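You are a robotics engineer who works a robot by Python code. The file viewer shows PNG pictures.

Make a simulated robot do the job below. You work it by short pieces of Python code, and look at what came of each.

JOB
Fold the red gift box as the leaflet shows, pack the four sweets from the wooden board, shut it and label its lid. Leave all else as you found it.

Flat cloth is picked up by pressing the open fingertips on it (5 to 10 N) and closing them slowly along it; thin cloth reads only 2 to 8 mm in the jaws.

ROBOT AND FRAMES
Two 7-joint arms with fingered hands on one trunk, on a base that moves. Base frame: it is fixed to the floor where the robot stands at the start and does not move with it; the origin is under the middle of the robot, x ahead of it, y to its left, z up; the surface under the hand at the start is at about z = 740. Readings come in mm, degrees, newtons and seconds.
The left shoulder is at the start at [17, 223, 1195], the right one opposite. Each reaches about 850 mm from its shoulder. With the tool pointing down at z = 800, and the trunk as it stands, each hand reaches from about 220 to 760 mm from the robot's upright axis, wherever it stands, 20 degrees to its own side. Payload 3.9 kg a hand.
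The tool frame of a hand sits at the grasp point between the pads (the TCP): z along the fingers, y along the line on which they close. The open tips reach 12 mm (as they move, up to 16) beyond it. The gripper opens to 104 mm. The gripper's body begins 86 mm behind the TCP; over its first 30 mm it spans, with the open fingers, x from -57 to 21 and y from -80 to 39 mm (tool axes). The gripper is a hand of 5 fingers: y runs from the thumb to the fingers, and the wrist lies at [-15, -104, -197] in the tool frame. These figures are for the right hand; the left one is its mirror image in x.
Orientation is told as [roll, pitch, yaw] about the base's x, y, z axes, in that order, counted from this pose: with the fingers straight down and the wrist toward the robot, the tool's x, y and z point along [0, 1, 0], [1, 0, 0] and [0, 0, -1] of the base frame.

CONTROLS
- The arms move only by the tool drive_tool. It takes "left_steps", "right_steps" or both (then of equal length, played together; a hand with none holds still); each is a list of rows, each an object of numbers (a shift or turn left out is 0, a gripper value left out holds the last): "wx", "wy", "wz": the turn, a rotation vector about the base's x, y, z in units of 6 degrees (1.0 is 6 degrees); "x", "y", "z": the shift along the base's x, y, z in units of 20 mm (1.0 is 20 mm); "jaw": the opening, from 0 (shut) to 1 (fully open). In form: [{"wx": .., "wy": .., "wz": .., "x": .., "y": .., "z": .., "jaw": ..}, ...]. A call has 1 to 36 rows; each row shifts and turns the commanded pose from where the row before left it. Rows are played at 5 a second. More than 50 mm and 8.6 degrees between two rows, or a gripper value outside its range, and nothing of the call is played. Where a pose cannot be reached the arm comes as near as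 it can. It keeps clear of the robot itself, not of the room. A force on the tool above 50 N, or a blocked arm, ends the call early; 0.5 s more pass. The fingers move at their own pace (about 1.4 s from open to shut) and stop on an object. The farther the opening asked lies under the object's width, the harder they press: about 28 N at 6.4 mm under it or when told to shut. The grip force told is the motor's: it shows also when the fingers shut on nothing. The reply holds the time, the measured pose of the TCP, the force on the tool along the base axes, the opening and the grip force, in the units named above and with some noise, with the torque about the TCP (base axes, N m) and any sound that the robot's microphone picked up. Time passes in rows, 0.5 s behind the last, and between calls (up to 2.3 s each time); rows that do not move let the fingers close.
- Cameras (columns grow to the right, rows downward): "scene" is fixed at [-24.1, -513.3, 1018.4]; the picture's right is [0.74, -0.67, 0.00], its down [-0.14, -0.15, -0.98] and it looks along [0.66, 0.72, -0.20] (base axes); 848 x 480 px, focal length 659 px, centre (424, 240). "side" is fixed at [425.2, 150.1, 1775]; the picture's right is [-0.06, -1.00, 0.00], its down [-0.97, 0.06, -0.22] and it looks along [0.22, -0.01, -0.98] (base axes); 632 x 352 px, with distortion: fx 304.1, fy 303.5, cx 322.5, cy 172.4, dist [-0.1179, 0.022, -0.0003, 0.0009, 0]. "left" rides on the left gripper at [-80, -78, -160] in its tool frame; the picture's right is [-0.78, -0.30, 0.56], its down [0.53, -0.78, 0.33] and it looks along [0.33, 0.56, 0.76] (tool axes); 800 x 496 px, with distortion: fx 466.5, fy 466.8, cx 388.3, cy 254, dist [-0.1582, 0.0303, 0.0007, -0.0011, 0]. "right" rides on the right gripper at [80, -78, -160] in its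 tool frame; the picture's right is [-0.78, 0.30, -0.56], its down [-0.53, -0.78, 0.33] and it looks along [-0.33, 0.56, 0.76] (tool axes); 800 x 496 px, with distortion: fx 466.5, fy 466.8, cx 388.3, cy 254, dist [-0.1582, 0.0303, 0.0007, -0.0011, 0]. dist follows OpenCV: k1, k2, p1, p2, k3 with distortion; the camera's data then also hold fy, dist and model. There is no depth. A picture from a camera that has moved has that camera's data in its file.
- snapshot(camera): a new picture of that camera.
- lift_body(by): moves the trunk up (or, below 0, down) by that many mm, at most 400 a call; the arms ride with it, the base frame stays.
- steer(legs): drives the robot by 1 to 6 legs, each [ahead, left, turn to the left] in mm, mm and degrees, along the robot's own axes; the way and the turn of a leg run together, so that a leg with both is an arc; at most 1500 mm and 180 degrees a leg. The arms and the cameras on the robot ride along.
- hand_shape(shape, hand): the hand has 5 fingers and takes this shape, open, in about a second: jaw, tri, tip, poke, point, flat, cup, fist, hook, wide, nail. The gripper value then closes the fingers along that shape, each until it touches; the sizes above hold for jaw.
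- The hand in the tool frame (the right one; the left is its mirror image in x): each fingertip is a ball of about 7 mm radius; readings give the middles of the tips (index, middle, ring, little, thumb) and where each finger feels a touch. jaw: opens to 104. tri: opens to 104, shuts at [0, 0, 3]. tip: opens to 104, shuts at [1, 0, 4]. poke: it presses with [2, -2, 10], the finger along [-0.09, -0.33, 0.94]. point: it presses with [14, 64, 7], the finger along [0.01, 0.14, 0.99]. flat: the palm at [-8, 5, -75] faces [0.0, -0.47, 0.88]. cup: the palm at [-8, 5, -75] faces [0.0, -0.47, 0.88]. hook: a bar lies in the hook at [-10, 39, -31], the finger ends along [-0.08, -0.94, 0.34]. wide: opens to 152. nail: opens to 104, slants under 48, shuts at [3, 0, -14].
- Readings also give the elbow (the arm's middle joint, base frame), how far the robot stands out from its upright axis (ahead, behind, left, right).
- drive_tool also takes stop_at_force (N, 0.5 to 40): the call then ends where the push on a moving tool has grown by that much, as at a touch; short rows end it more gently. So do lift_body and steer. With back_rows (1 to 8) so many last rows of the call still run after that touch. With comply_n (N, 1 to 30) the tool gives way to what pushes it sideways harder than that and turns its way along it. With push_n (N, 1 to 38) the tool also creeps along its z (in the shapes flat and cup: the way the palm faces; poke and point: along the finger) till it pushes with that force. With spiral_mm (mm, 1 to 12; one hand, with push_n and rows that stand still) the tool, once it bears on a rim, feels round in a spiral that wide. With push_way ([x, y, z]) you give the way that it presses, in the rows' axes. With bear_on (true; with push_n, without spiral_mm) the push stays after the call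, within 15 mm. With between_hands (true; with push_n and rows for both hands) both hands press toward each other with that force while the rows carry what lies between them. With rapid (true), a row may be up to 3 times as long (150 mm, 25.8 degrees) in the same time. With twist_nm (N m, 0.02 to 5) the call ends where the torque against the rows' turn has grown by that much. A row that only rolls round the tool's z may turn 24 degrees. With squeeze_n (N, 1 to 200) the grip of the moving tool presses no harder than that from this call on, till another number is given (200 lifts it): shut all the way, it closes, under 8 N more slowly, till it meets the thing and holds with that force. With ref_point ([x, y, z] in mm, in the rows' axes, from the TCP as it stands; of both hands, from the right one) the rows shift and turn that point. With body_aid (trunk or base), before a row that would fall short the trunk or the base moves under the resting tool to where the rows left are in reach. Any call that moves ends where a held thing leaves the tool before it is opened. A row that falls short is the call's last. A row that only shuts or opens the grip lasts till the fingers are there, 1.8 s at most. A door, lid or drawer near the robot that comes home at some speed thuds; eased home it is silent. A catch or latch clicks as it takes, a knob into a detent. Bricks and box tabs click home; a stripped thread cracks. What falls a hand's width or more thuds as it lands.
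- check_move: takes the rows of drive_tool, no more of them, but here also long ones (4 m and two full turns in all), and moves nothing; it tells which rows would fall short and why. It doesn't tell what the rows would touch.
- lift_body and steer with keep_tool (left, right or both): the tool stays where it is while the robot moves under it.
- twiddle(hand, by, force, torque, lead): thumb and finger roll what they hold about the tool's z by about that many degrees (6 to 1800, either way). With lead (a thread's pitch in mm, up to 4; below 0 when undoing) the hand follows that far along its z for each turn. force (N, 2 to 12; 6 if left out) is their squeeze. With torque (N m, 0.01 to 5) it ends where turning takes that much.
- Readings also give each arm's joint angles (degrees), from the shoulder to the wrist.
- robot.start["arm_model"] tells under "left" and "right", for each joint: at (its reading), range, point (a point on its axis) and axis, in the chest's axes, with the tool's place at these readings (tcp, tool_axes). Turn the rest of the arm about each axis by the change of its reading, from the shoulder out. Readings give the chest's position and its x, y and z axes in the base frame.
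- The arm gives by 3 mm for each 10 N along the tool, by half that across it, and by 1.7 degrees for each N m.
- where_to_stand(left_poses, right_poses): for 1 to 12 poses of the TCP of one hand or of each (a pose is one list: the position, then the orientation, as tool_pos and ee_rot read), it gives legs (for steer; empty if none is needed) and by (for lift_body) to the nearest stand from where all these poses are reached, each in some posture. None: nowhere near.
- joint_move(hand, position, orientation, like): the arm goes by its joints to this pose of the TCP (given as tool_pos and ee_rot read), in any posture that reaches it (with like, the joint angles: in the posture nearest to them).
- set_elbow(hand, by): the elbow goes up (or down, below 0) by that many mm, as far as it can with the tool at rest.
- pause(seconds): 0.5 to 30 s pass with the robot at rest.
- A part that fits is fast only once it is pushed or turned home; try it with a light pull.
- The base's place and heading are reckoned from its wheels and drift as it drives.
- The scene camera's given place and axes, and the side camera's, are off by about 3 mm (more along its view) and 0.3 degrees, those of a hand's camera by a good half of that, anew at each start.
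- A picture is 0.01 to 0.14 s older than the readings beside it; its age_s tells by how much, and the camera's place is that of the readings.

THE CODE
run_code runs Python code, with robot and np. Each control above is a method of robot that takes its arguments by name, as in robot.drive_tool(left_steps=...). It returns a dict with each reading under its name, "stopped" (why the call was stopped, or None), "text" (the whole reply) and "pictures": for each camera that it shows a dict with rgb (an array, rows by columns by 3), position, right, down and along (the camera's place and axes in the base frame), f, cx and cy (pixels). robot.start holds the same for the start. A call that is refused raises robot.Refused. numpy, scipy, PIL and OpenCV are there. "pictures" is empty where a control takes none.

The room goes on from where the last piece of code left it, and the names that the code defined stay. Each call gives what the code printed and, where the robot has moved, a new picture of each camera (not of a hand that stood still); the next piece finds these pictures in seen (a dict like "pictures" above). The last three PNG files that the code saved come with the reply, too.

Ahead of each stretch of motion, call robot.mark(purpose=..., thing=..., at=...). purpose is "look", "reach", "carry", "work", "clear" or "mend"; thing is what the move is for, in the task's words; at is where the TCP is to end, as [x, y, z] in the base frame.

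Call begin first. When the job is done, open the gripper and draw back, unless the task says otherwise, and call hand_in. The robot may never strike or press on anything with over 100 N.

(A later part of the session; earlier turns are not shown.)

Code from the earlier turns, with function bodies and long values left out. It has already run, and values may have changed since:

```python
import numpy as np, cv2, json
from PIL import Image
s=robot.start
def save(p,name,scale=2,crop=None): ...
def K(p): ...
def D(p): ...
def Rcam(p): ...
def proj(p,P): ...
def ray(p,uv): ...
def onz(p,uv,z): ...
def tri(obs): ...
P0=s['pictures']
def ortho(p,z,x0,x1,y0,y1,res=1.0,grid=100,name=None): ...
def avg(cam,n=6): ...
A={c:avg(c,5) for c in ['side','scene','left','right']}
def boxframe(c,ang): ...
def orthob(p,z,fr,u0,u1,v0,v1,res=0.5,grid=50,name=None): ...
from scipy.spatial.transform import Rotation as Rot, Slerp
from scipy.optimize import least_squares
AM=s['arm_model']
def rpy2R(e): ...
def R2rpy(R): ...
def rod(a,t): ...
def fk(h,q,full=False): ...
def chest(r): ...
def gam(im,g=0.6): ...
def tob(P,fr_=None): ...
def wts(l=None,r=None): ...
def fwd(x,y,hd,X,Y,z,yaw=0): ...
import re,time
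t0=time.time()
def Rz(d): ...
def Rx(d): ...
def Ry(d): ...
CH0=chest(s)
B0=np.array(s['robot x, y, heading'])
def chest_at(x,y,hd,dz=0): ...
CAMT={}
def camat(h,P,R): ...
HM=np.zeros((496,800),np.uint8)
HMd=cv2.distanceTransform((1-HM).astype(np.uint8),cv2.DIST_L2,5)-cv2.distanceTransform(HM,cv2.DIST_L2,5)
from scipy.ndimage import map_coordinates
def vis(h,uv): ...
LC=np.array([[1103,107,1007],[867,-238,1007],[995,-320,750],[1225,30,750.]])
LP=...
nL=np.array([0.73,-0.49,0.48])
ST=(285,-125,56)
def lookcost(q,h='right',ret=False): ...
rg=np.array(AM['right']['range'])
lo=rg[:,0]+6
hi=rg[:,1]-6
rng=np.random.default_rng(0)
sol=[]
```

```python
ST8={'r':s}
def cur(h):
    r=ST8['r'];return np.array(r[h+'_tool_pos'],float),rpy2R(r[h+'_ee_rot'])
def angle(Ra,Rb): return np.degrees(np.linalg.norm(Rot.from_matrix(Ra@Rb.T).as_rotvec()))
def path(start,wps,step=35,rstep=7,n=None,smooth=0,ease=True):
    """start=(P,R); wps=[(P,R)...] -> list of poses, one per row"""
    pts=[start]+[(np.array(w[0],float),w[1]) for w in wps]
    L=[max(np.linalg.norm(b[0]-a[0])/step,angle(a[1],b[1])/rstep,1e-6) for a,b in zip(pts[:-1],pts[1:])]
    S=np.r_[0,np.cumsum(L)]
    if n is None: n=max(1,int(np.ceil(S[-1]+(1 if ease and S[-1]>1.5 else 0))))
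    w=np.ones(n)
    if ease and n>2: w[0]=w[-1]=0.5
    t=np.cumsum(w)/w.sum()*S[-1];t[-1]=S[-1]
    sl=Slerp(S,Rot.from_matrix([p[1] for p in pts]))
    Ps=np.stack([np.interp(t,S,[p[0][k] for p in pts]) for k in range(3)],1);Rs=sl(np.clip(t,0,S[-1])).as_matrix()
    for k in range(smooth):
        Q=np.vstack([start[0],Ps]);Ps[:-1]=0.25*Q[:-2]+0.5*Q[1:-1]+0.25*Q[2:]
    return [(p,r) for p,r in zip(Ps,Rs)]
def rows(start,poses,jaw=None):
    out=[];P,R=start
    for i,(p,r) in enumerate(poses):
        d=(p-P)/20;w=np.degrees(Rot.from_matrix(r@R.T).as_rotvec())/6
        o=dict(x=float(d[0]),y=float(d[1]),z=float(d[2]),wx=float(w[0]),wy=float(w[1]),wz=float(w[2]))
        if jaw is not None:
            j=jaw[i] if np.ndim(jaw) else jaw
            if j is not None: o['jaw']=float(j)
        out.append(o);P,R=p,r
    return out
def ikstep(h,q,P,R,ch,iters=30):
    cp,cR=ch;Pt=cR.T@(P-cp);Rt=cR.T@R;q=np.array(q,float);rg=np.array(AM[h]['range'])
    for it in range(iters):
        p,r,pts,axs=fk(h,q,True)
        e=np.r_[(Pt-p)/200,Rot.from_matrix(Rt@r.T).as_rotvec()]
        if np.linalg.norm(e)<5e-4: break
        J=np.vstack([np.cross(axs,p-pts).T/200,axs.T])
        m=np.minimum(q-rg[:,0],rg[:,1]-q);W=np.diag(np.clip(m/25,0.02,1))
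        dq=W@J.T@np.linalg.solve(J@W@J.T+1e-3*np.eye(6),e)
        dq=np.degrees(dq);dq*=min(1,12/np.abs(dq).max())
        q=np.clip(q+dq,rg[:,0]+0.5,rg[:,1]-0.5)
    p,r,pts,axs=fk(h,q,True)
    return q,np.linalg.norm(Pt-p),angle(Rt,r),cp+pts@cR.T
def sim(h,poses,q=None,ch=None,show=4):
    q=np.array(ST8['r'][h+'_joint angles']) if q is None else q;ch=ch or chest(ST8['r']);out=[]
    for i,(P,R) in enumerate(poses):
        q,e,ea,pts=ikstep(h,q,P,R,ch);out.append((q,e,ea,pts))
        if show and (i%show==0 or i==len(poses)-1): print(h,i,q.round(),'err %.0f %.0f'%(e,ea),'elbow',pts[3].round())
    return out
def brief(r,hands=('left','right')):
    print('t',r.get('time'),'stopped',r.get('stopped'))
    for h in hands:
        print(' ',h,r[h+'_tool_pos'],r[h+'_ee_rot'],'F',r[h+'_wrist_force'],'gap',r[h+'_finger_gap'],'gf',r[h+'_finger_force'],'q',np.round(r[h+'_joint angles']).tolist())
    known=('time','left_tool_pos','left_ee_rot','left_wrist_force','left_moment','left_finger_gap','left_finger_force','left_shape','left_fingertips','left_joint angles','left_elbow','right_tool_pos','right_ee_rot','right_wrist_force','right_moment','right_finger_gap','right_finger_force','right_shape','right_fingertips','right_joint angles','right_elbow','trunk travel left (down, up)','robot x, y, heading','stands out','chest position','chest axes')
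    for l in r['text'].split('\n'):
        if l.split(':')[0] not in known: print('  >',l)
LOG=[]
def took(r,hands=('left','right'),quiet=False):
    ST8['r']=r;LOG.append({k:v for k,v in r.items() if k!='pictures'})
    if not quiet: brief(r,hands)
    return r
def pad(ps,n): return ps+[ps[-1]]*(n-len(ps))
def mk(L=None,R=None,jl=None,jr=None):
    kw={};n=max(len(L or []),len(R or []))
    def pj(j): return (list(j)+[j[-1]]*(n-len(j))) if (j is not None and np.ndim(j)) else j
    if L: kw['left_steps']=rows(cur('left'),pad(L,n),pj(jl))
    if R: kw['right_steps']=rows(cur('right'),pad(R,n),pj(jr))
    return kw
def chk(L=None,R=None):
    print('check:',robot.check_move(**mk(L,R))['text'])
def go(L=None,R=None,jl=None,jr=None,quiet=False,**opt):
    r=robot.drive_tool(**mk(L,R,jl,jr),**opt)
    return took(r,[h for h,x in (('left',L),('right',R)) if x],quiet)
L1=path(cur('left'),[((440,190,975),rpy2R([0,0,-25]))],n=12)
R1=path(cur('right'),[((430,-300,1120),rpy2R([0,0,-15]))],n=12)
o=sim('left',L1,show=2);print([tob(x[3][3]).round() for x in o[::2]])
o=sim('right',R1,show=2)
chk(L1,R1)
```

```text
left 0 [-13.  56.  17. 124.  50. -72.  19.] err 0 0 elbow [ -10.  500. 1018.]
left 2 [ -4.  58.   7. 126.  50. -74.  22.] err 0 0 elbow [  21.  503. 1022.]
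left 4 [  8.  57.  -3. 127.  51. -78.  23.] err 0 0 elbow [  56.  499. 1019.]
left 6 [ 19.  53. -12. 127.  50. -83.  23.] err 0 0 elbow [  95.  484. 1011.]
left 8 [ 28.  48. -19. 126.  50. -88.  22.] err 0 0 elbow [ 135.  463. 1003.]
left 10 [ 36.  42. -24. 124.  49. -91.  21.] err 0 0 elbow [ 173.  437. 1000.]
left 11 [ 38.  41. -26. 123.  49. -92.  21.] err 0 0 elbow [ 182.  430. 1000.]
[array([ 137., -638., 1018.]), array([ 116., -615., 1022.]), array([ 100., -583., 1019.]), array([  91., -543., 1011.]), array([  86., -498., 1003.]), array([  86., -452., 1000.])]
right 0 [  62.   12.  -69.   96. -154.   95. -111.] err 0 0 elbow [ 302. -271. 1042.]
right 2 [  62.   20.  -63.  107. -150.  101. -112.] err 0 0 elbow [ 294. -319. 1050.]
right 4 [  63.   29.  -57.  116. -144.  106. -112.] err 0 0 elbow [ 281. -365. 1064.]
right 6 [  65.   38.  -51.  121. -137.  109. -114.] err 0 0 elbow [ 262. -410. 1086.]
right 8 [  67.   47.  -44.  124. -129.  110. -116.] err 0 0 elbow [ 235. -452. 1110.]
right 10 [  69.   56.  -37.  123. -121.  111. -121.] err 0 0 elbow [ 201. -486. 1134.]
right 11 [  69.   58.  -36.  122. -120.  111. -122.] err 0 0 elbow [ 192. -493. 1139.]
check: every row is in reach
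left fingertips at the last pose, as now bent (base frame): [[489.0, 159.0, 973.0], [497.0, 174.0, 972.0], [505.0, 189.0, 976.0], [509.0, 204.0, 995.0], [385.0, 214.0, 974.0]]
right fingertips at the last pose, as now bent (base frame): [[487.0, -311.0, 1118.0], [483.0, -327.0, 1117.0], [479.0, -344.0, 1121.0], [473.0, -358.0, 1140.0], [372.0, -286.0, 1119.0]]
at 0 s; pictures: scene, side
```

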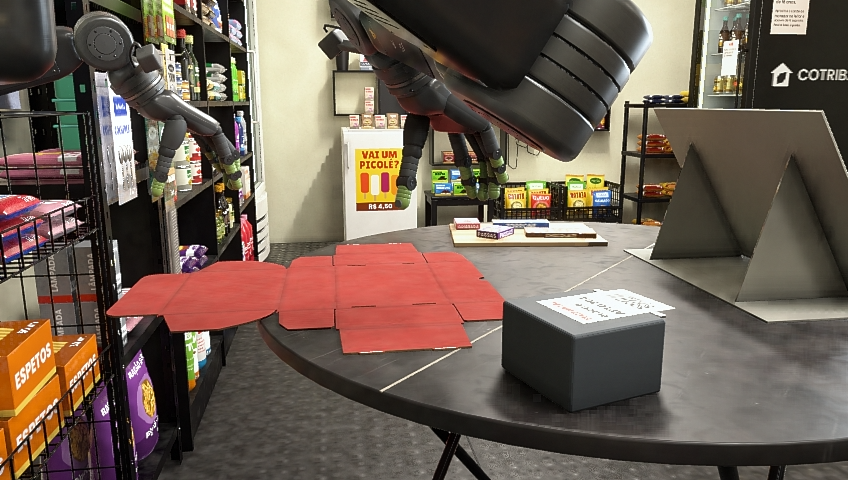

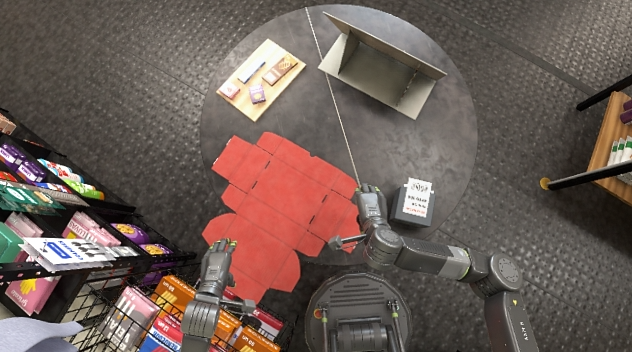

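```python
print('rack top',tri([(A['scene'],(87,114)),(A['side'],(85,282))]))
ST=(310,-175,56)
L1=path(cur('left'),[((570,130,1010),rpy2R([0,0,-25]))],n=12)
R1=path(cur('right'),[((470,-330,1120),rpy2R([0,0,-15]))],n=12)
o=sim('left',L1,show=11);el=o[-1][3][3]
def arc(d,th):
    t=np.radians(th);b=(Rz(-th/2)@np.r_[d,0])[:2]*((t/2)/np.sin(t/2) if abs(t)>1e-6 else 1);return b
b=arc(np.array(ST[:2])-B0[:2],ST[2]-B0[2]);print(b)
for f in np.linspace(0,1,6):
    th=(ST[2]-B0[2])*f;t=np.radians(th);pos=Rz(th/2)@np.r_[b*f,0]*(np.sin(t/2)/(t/2) if f>0 else 1)
    print(pos.round(),round(th),tob(pos+Rz(th)@el).round())
robot.mark(purpose="look",thing="leaflet",at=[470,-330,1120])
r=go(L1,R1)
print(r['left_elbow'],r['right_elbow'],r['chest position'],r['stands out'])
```

```text
rack top (array([ 339.18692514,  780.67241271, 1001.27995812]), [1.654781596344373, 1.654781596344328])
left 0 [-11.  57.  15. 123.  50. -72.  20.] err 0 0 elbow [  -2.  501. 1019.]
left 11 [ 58.  23. -35.  92.  44. -90.  13.] err 0 0 elbow [ 281.  343. 1042.]
[ 203.53669732 -311.2430507 ]
[0. 0. 0.] 0 [ 102. -310. 1042.]
[ 46. -58.   0.] 11 [ 125. -325. 1042.]
[ 103. -106.    0.] 22 [ 150. -336. 1042.]
[ 168. -142.    0.] 33 [ 176. -341. 1042.]
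[ 239. -164.    0.] 45 [ 204. -341. 1042.]
[ 313. -173.    0.] 56 [ 230. -336. 1042.]
t 1.4 stopped stopped in row 5 (left hand): the arm was blocked (forearm on something outside); the commanded pose is now the measured one
  left [414.5, 351.1, 924.7] [0.4, 0.1, -5.4] F [0.0, 0.3, -1.1] gap 103.7 gf 0.1 q [7.0, 57.0, -1.0, 123.0, 49.0, -77.0, 23.0]
  right [494.2, -45.2, 955.9] [0.4, -0.1, -3.2] F [0.1, -0.3, 0.3] gap 103.9 gf 0.0 q [70.0, 24.0, -72.0, 107.0, -144.0, 95.0, -106.0]
  > left joints allow a turn about the tool's z of: [200.0, -60.0]
  > right joints allow a turn about the tool's z of: [300.0, -60.0]
  > the left forearm leant on something, up to 23 N
  > stops so far: 1
  > stopped in row 5 (left hand): the arm was blocked (forearm on something outside); the commanded pose is now the measured one
[53.6, 498.4, 1022.1] [303.9, -337.6, 1088.8] [-23.3, 0.8, 1195.5] [570.0, 362.0, 580.0, 406.0]
at 1 s; pictures: scene, right, left, side
```

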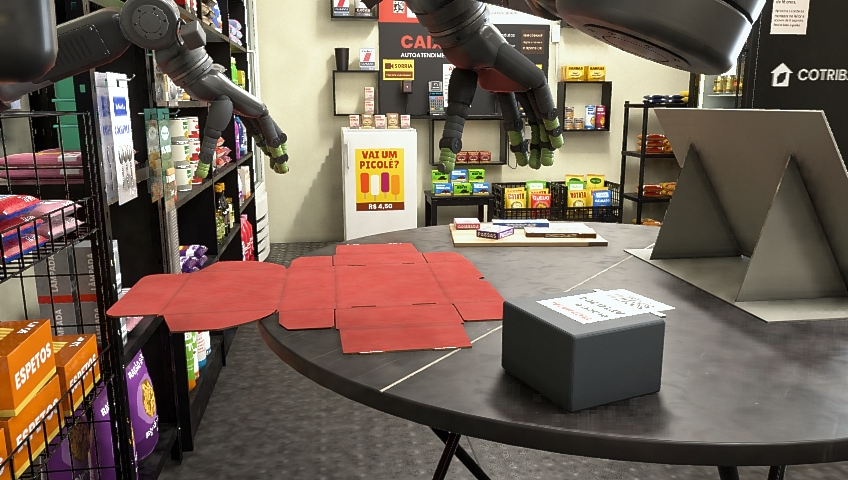

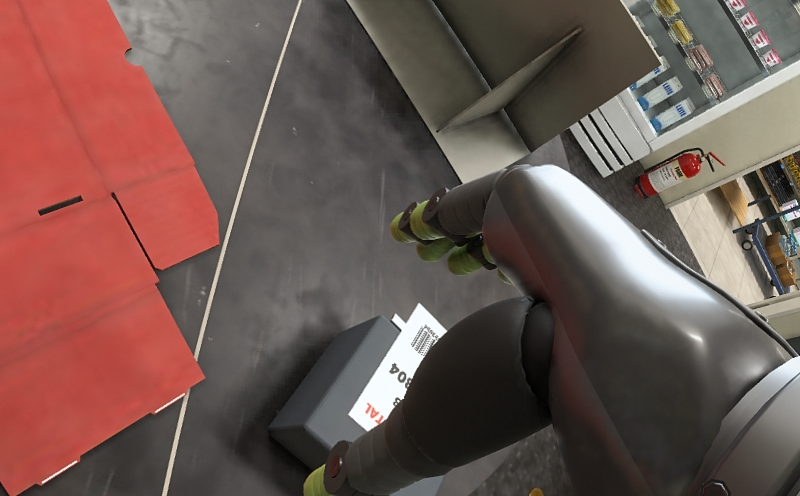

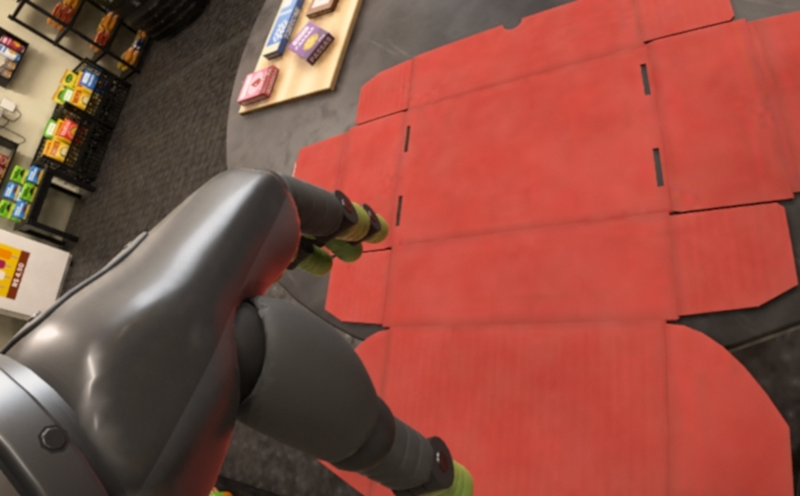

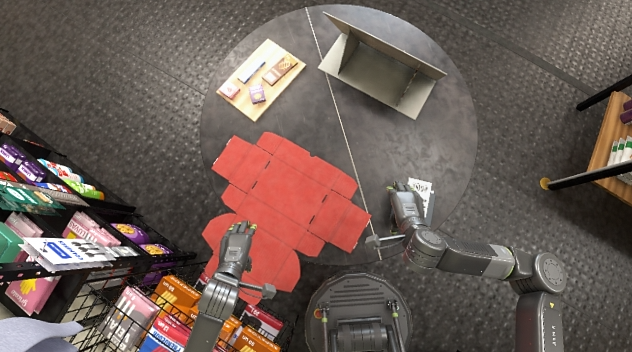

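```python
A1={k:dict(v) for k,v in seen.items()}
robot.mark(purpose="mend",thing="left elbow off the wire rack",at=list(cur('left')[0]))
r=took(robot.set_elbow(hand='left',by=100))
print(r['left_elbow'],r['stands out'])
L1=path(cur('left'),[((470,290,1010),rpy2R([0,0,-12])),((570,130,1010),rpy2R([0,0,-25]))],n=11,smooth=2)
o=sim('left',L1,show=1);print([tob(x[3][3]).round() for x in o])
```

```text
t 2.7 stopped None
  left [414.9, 349.1, 922.5] [0.1, 0.0, -5.4] F [0.1, -0.1, 0.1] gap 103.7 gf 0.0 q [18.0, 77.0, -24.0, 123.0, 54.0, -60.0, 37.0]
  right [495.6, -44.3, 953.8] [0.4, -0.1, -3.2] F [1.3, 1.2, 0.6] gap 103.9 gf 0.0 q [70.0, 24.0, -72.0, 107.0, -144.0, 95.0, -106.0]
  > the left forearm leant on something, up to 16 N
  > stops so far: 1
[58.2, 539.6, 1120.5] [570.0, 361.0, 616.0, 405.0]
left 0 [ 23.  73. -25. 122.  55. -65.  35.] err 0 0 elbow [  72.  533. 1105.]
left 1 [ 29.  69. -25. 121.  57. -71.  32.] err 0 0 elbow [  92.  524. 1092.]
left 2 [ 36.  64. -27. 119.  58. -77.  29.] err 0 0 elbow [ 118.  513. 1081.]
left 3 [ 42.  59. -29. 117.  58. -82.  28.] err 0 0 elbow [ 145.  498. 1074.]
left 4 [ 47.  54. -31. 114.  57. -85.  26.] err 0 0 elbow [ 172.  482. 1069.]
left 5 [ 51.  49. -34. 111.  55. -86.  25.] err 0 0 elbow [ 197.  463. 1064.]
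left 6 [ 54.  44. -36. 108.  54. -87.  24.] err 0 0 elbow [ 219.  443. 1061.]
left 7 [ 57.  40. -39. 104.  52. -87.  23.] err 0 0 elbow [ 239.  422. 1061.]
left 8 [ 59.  35. -41. 100.  51. -86.  21.] err 0 0 elbow [ 257.  401. 1062.]
left 9 [ 61.  32. -42.  96.  51. -85.  19.] err 0 0 elbow [ 271.  383. 1064.]
left 10 [ 63.  29. -44.  92.  50. -84.  18.] err 0 0 elbow [ 282.  367. 1067.]
[array([  63., -589., 1105.]), array([  59., -568., 1092.]), array([  54., -540., 1081.]), array([  51., -509., 1074.]), array([  49., -478., 1069.]), array([  51., -447., 1064.]), array([  55., -417., 1061.]), array([  61., -389., 1061.]), array([  68., -363., 1062.]), array([  76., -340., 1064.]), array([  83., -323., 1067.])]
at 3 s; pictures: scene, side
```

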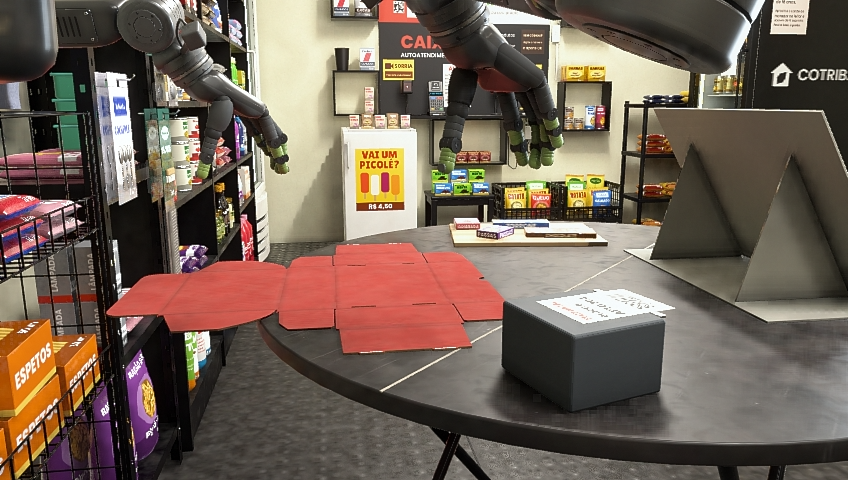

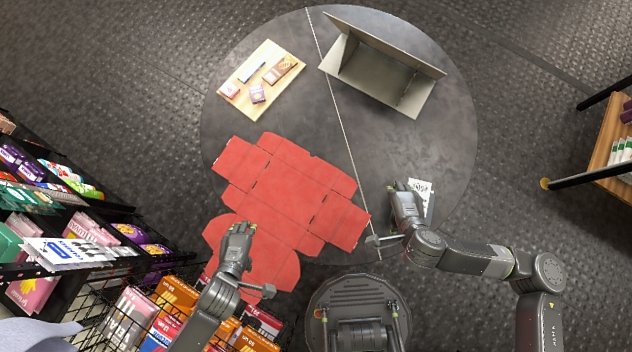

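```python
L1=path(cur('left'),[((580,150,945),rpy2R([0,0,-25]))],n=11)
R1=path(cur('right'),[((470,-330,1120),rpy2R([0,0,-15]))],n=11)
o=sim('left',L1,show=0);E=np.array([tob(x[3][3]).round() for x in o]);print(E)
if all((e[2]>1085) or (e[1]>-440) for e in E):
    robot.mark(purpose="look",thing="leaflet",at=[470,-330,1120])
    r=go(L1,R1)
    print(r['left_elbow'],r['right_elbow'],r['chest position'],r['stands out'])
```

```text
[[  65. -592. 1103.]
 [  64. -565. 1077.]
 [  63. -537. 1059.]
 [  63. -510. 1047.]
 [  64. -483. 1039.]
 [  66. -456. 1034.]
 [  69. -430. 1031.]
 [  73. -405. 1031.]
 [  78. -380. 1032.]
 [  85. -356. 1036.]
 [  88. -344. 1038.]]
at 3 s; pictures: none, as the robot has not moved
```

```python
B=np.array(ST8['r']['robot x, y, heading']);print(B)
d=(Rz(-B[2])@np.r_[np.array(ST[:2])-B[:2],0])[:2]
b=arc(d,ST[2]-B[2]);print(b)
robot.mark(purpose="look",thing="leaflet",at=[623,211,954])
r=took(robot.steer(legs=[[float(b[0]),float(b[1]),float(ST[2]-B[2])]]))
print(r['robot x, y, heading'],r['left_elbow'],r['right_elbow'],r['chest position'],r['stands out'])
```

```text
[-2.7 -1.9  0.3]
[ 201.90424993 -312.30449504]
t 5.7 stopped None
  left [250.4, 363.8, 922.4] [0.2, 0.2, 51.0] F [-0.5, 0.6, 0.4] gap 103.7 gf 0.2 q [18.0, 77.0, -24.0, 123.0, 54.0, -60.0, 37.0]
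  right [623.1, 212.6, 955.0] [0.2, 0.0, 53.1] F [-0.2, 0.6, -0.4] gap 103.9 gf 0.0 q [70.0, 24.0, -72.0, 107.0, -144.0, 95.0, -106.0]
  > stops so far: 1
[315.3, -173.5, 56.5] [-103.5, 172.9, 1122.0] [767.1, -107.1, 1088.0] [300.6, -192.8, 1196.0] [569.0, 361.0, 618.0, 404.0]
at 6 s; pictures: scene, right, left, side
```

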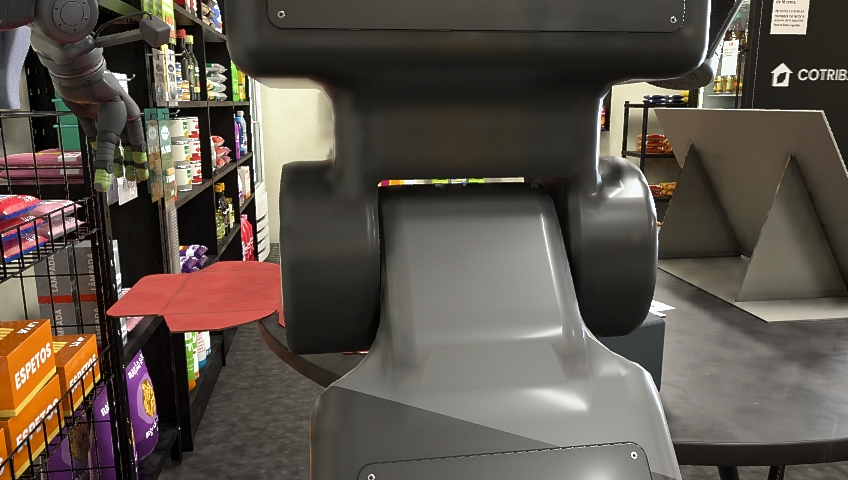

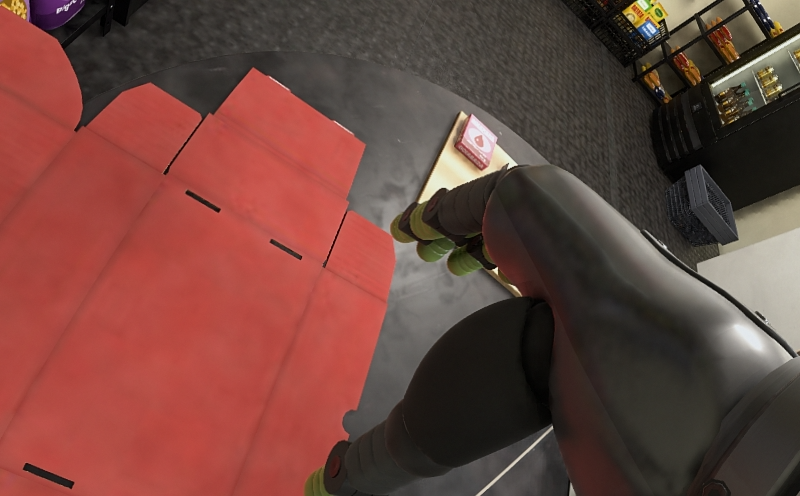

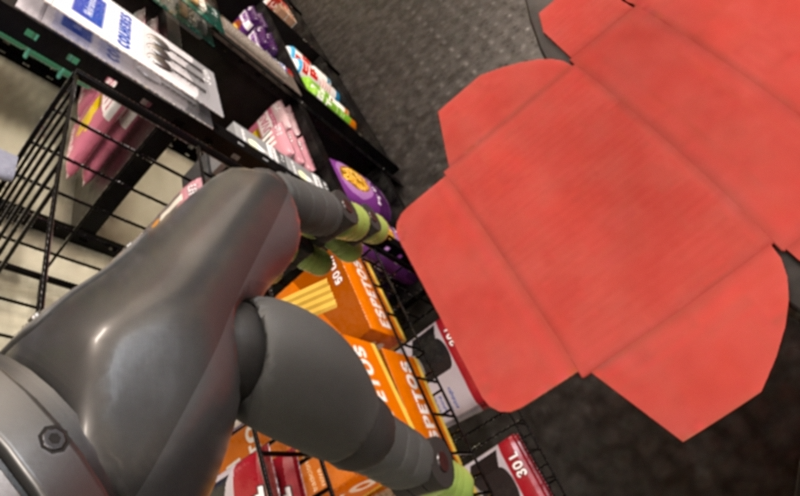

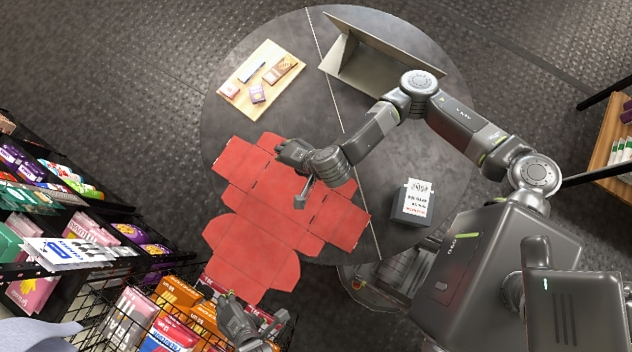

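```python
A2={k:dict(v) for k,v in seen.items()}
ST=tuple(ST8['r']['robot x, y, heading'])
sol=[]
for k in range(14):
    q0=np.clip(np.array([65,95,-45,45,-70,100,-110])+rng.normal(0,25,7),lo+1,hi-1)
    o=least_squares(lookcost,q0,bounds=(lo,hi),max_nfev=60);sol.append((o.cost,o.x))
sol.sort(key=lambda a:a[0])
for c,q in sol[:14]:
    P,Rt,p,v,ci,pts=lookcost(q,ret=True);print(round(c,1),q.round(),P.round(),R2rpy(Rt).round(),p['position'].round(),v.min().round(),ci.min().round(2),pts[3].round(),round(angle(Rt,cur('right')[1])))
```

```text
8.5 [  70.   97.  -71.   34.  -45.  109. -104.] [1026. -356. 1083.] [-20.  81. -93.] [1147. -475. 1179.] 11.0 0.59 [ 771. -477. 1208.] 142
8.7 [  76.  102.  -80.   45.  -39.  101. -110.] [1014. -342. 1080.] [ 39.  81. -30.] [1132. -458. 1183.] 11.0 0.57 [ 753. -499. 1211.] 134
9.1 [ 66. 105. -77.  48. -37. 102. -91.] [1007. -356. 1071.] [ -48.   74. -129.] [1124. -485. 1160.] 11.0 0.56 [ 744. -507. 1226.] 153
9.3 [  40.   95.  -81.   26.   -1.  108. -125.] [1020. -370. 1058.] [125.  84.  53.] [1137. -508. 1132.] 8.0 0.58 [ 779. -466. 1204.] 140
9.5 [ 25. 114. -55.  54. -23.  95. -90.] [1011. -345. 1108.] [ -31.   66. -114.] [1124. -459. 1219.] 11.0 0.57 [ 742. -481. 1308.] 153
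10.8 [ -6.  95.   6.  44. -38. 109.  -6.] [1036. -258. 1080.] [ -52.   19. -179.] [1099. -432. 1141.] -3.0 0.52 [ 793. -441. 1225.] 142
11.3 [  44.  102.  -44.   43.  -49.   96. -157.] [1029. -351. 1105.] [44. 42. 10.] [1094. -396. 1284.] 8.0 0.53 [ 764. -481. 1243.] 81
21.0 [  43.   94.    3.   21. -100.  109. -127.] [1070. -444. 1133.] [ 35.  56. -38.] [1132. -529. 1297.] -23.0 0.6 [ 779. -464. 1227.] 121
23.3 [139.  77. -74.  47. -78. 105. -67.] [1044. -198. 1399.] [96. 68. 11.] [1104. -357. 1494.] -11.0 0.54 [ 802. -409. 1265.] 136
24.1 [ 83.  79. -10.  66. -87. 107. -59.] [1020. -179. 1366.] [92. 66.  8.] [1076. -337. 1466.] -13.0 0.51 [ 813. -403. 1204.] 135
28.6 [ 54. 107. -16.  25. -35. 104. -89.] [1035. -427. 1387.] [138.  55.  43.] [1074. -616. 1412.] -13.0 0.56 [ 736. -506. 1265.] 147
46.8 [  51.   64.   10.   67. -105.  107.  -60.] [1061.  -96. 1172.] [ 41.  73. -42.] [1135. -227. 1295.] -53.0 0.53 [ 821. -345. 1119.] 139
57.5 [ 19.  97.   4.  55. -53.  84. -67.] [1095. -194. 1235.] [ 70.  81. -22.] [1154. -353. 1332.] -58.0 0.59 [ 782. -455. 1240.] 149
77.0 [  58.   79.   24.   38. -106.  109.  -65.] [1127. -308. 1237.] [174.  85.  70.] [1160. -490. 1300.] -63.0 0.62 [ 808. -415. 1181.] 164
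at 6 s; pictures: none, as the robot has not moved
```

```python
R1=path(cur('right'),[((700,110,1090),rpy2R([5,5,45])),((900,-170,1150),rpy2R([25,25,25])),((1029,-351,1110),rpy2R([44,42,10]))],step=42,smooth=3)
o=sim('right',R1,show=2);chk(None,R1)
if max(x[1] for x in o)<2 and min(x[3][3][2] for x in o)>1070:
    robot.mark(purpose="look",thing="leaflet",at=[1029,-351,1110])
    r=go(None,R1)
    LF=avg('right',6);save(LF,'leaf.png',2)
```

```text
right 0 [  71.   26.  -69.  109. -141.   97. -106.] err 0 0 elbow [ 775. -119. 1096.]
right 2 [  74.   34.  -63.  115. -131.  103. -105.] err 0 0 elbow [ 799. -150. 1119.]
right 4 [  77.   42.  -56.  119. -121.  106. -105.] err 0 0 elbow [ 821. -194. 1144.]
right 6 [  75.   55.  -46.  122. -110.  105. -106.] err 0 0 elbow [ 835. -266. 1152.]
right 8 [  68.   70.  -36.  120.  -99.  101. -110.] err 0 0 elbow [ 829. -352. 1162.]
right 10 [  61.   86.  -30.  115.  -87.   93. -117.] err 0 0 elbow [ 802. -434. 1194.]
right 12 [  57.  100.  -33.  105.  -74.   86. -128.] err 0 0 elbow [ 765. -488. 1236.]
right 14 [  57.  107.  -42.   92.  -64.   84. -138.] err 0 0 elbow [ 739. -512. 1256.]
right 16 [  58.  109.  -50.   76.  -56.   86. -145.] err 0 0 elbow [ 734. -517. 1256.]
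right 18 [  57.  105.  -53.   56.  -53.   92. -150.] err 0 0 elbow [ 750. -503. 1243.]
right 19 [  56.  100.  -48.   44.  -56.   98. -154.] err 0 0 elbow [ 765. -488. 1232.]
check: every row is in reach
right fingertips at the last pose, as now bent (base frame): [[1073.0, -338.0, 1074.0], [1068.0, -351.0, 1064.0], [1064.0, -367.0, 1057.0], [1069.0, -390.0, 1061.0], [986.0, -359.0, 1149.0]]
t 10.8 stopped None
  right [1029.8, -353.0, 1110.5] [44.0, 41.5, 9.9] F [1.2, 0.2, 0.8] gap 103.9 gf 0.1 q [69.0, 99.0, -54.0, 44.0, -63.0, 100.0, -152.0]
  > right joints allow a turn about the tool's z of: [20.0, -20.0]
  > stops so far: 1
at 11 s; pictures: scene, right, side, leaf.png
```

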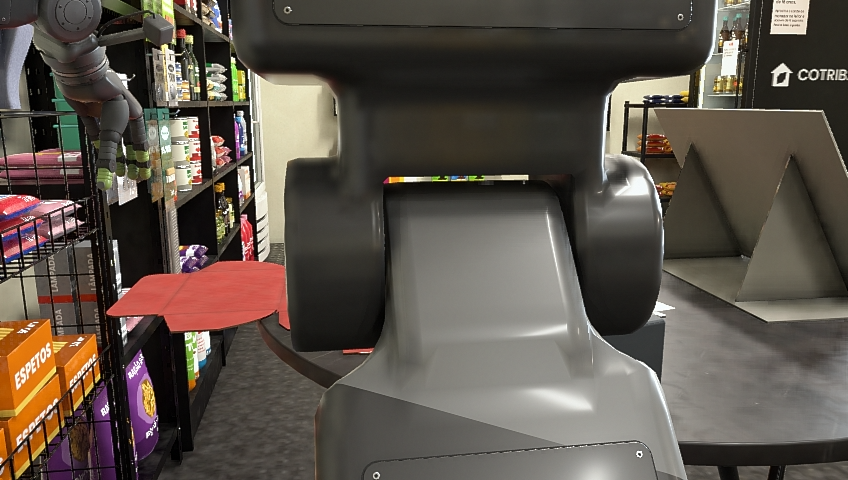

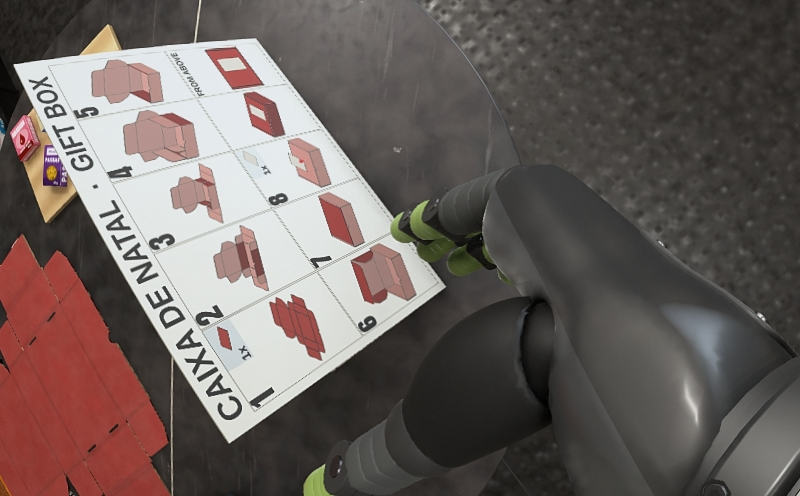

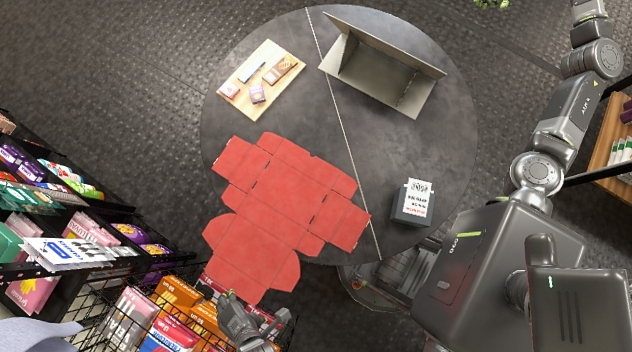

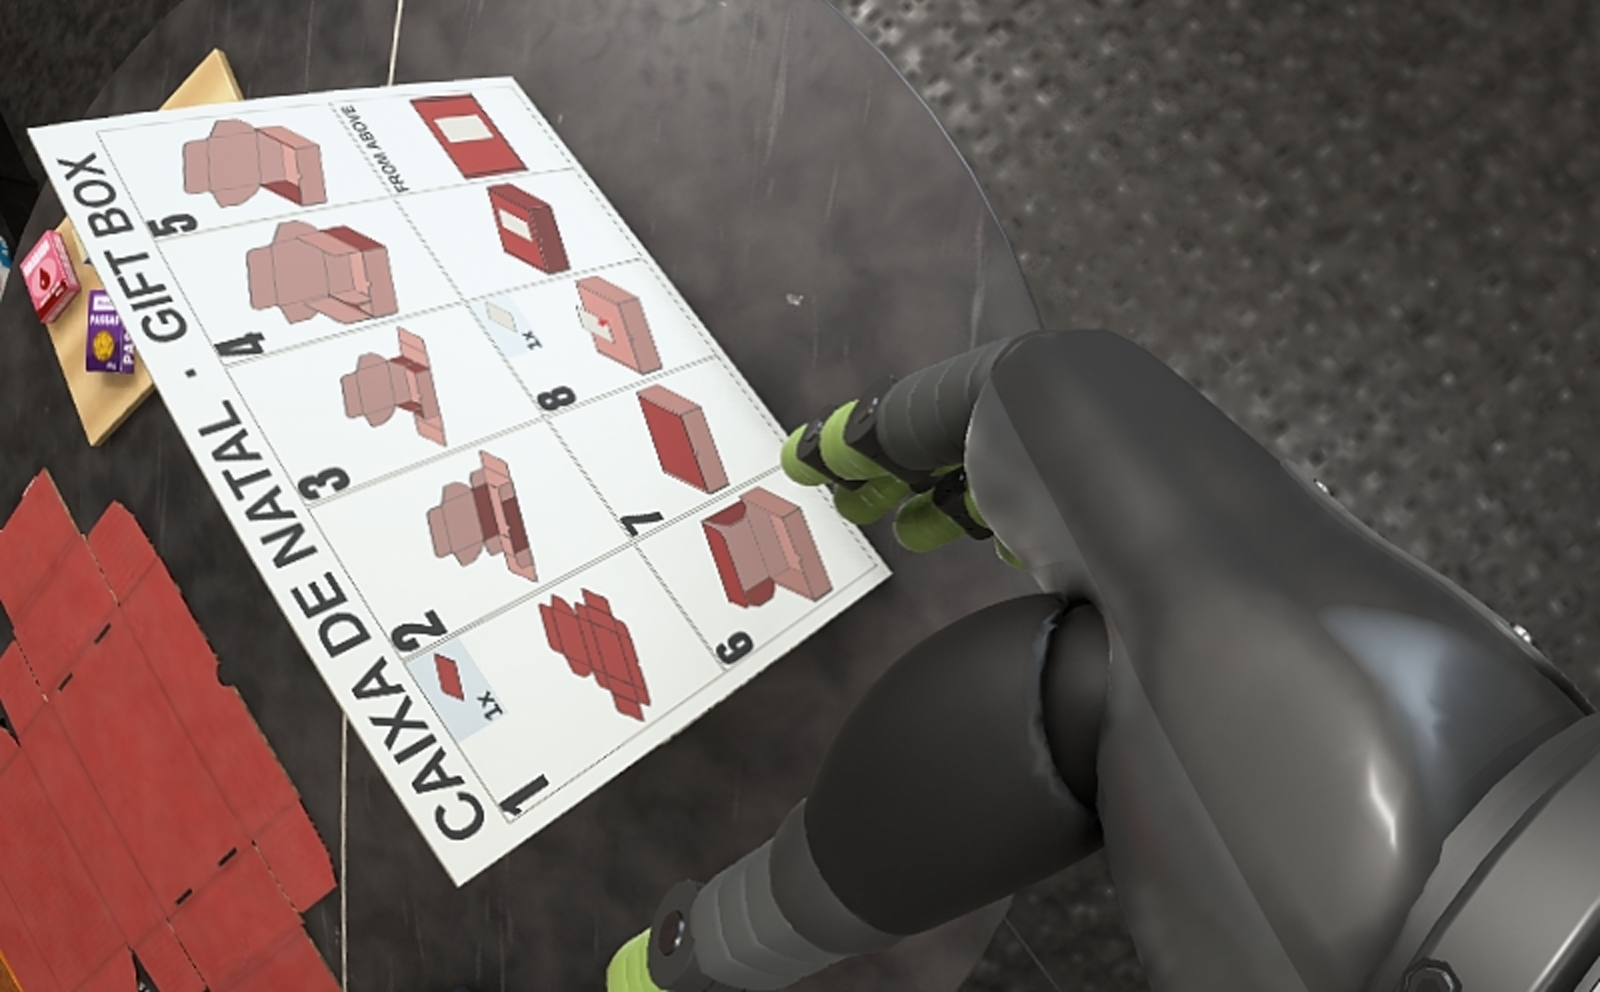

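```python
src=np.array([(458,886),(27,128),(512,76),(892,573)],float)/2
n=cv2.undistortPoints(src.reshape(-1,1,2),K(LF),D(LF)).reshape(-1,2)
W,H=2100,1485
Hm=cv2.getPerspectiveTransform(np.float32([(0,0),(W,0),(W,H),(0,H)]),np.float32(n))
U,V=np.meshgrid(np.arange(W),np.arange(H));q=np.stack([U,V,np.ones_like(U)],-1)@Hm.T;q=q/q[...,2:]
uv=proj(LF,LF['position']+q@Rcam(LF)*400).astype(np.float32)
im=cv2.remap(LF['rgb'],uv[...,0],uv[...,1],cv2.INTER_LANCZOS4)
Image.fromarray(im).save('leaf.png')
save(im,'a.png',1.5,(850,850,2100,1485))
```

```text
at 11 s; pictures: a.png
```

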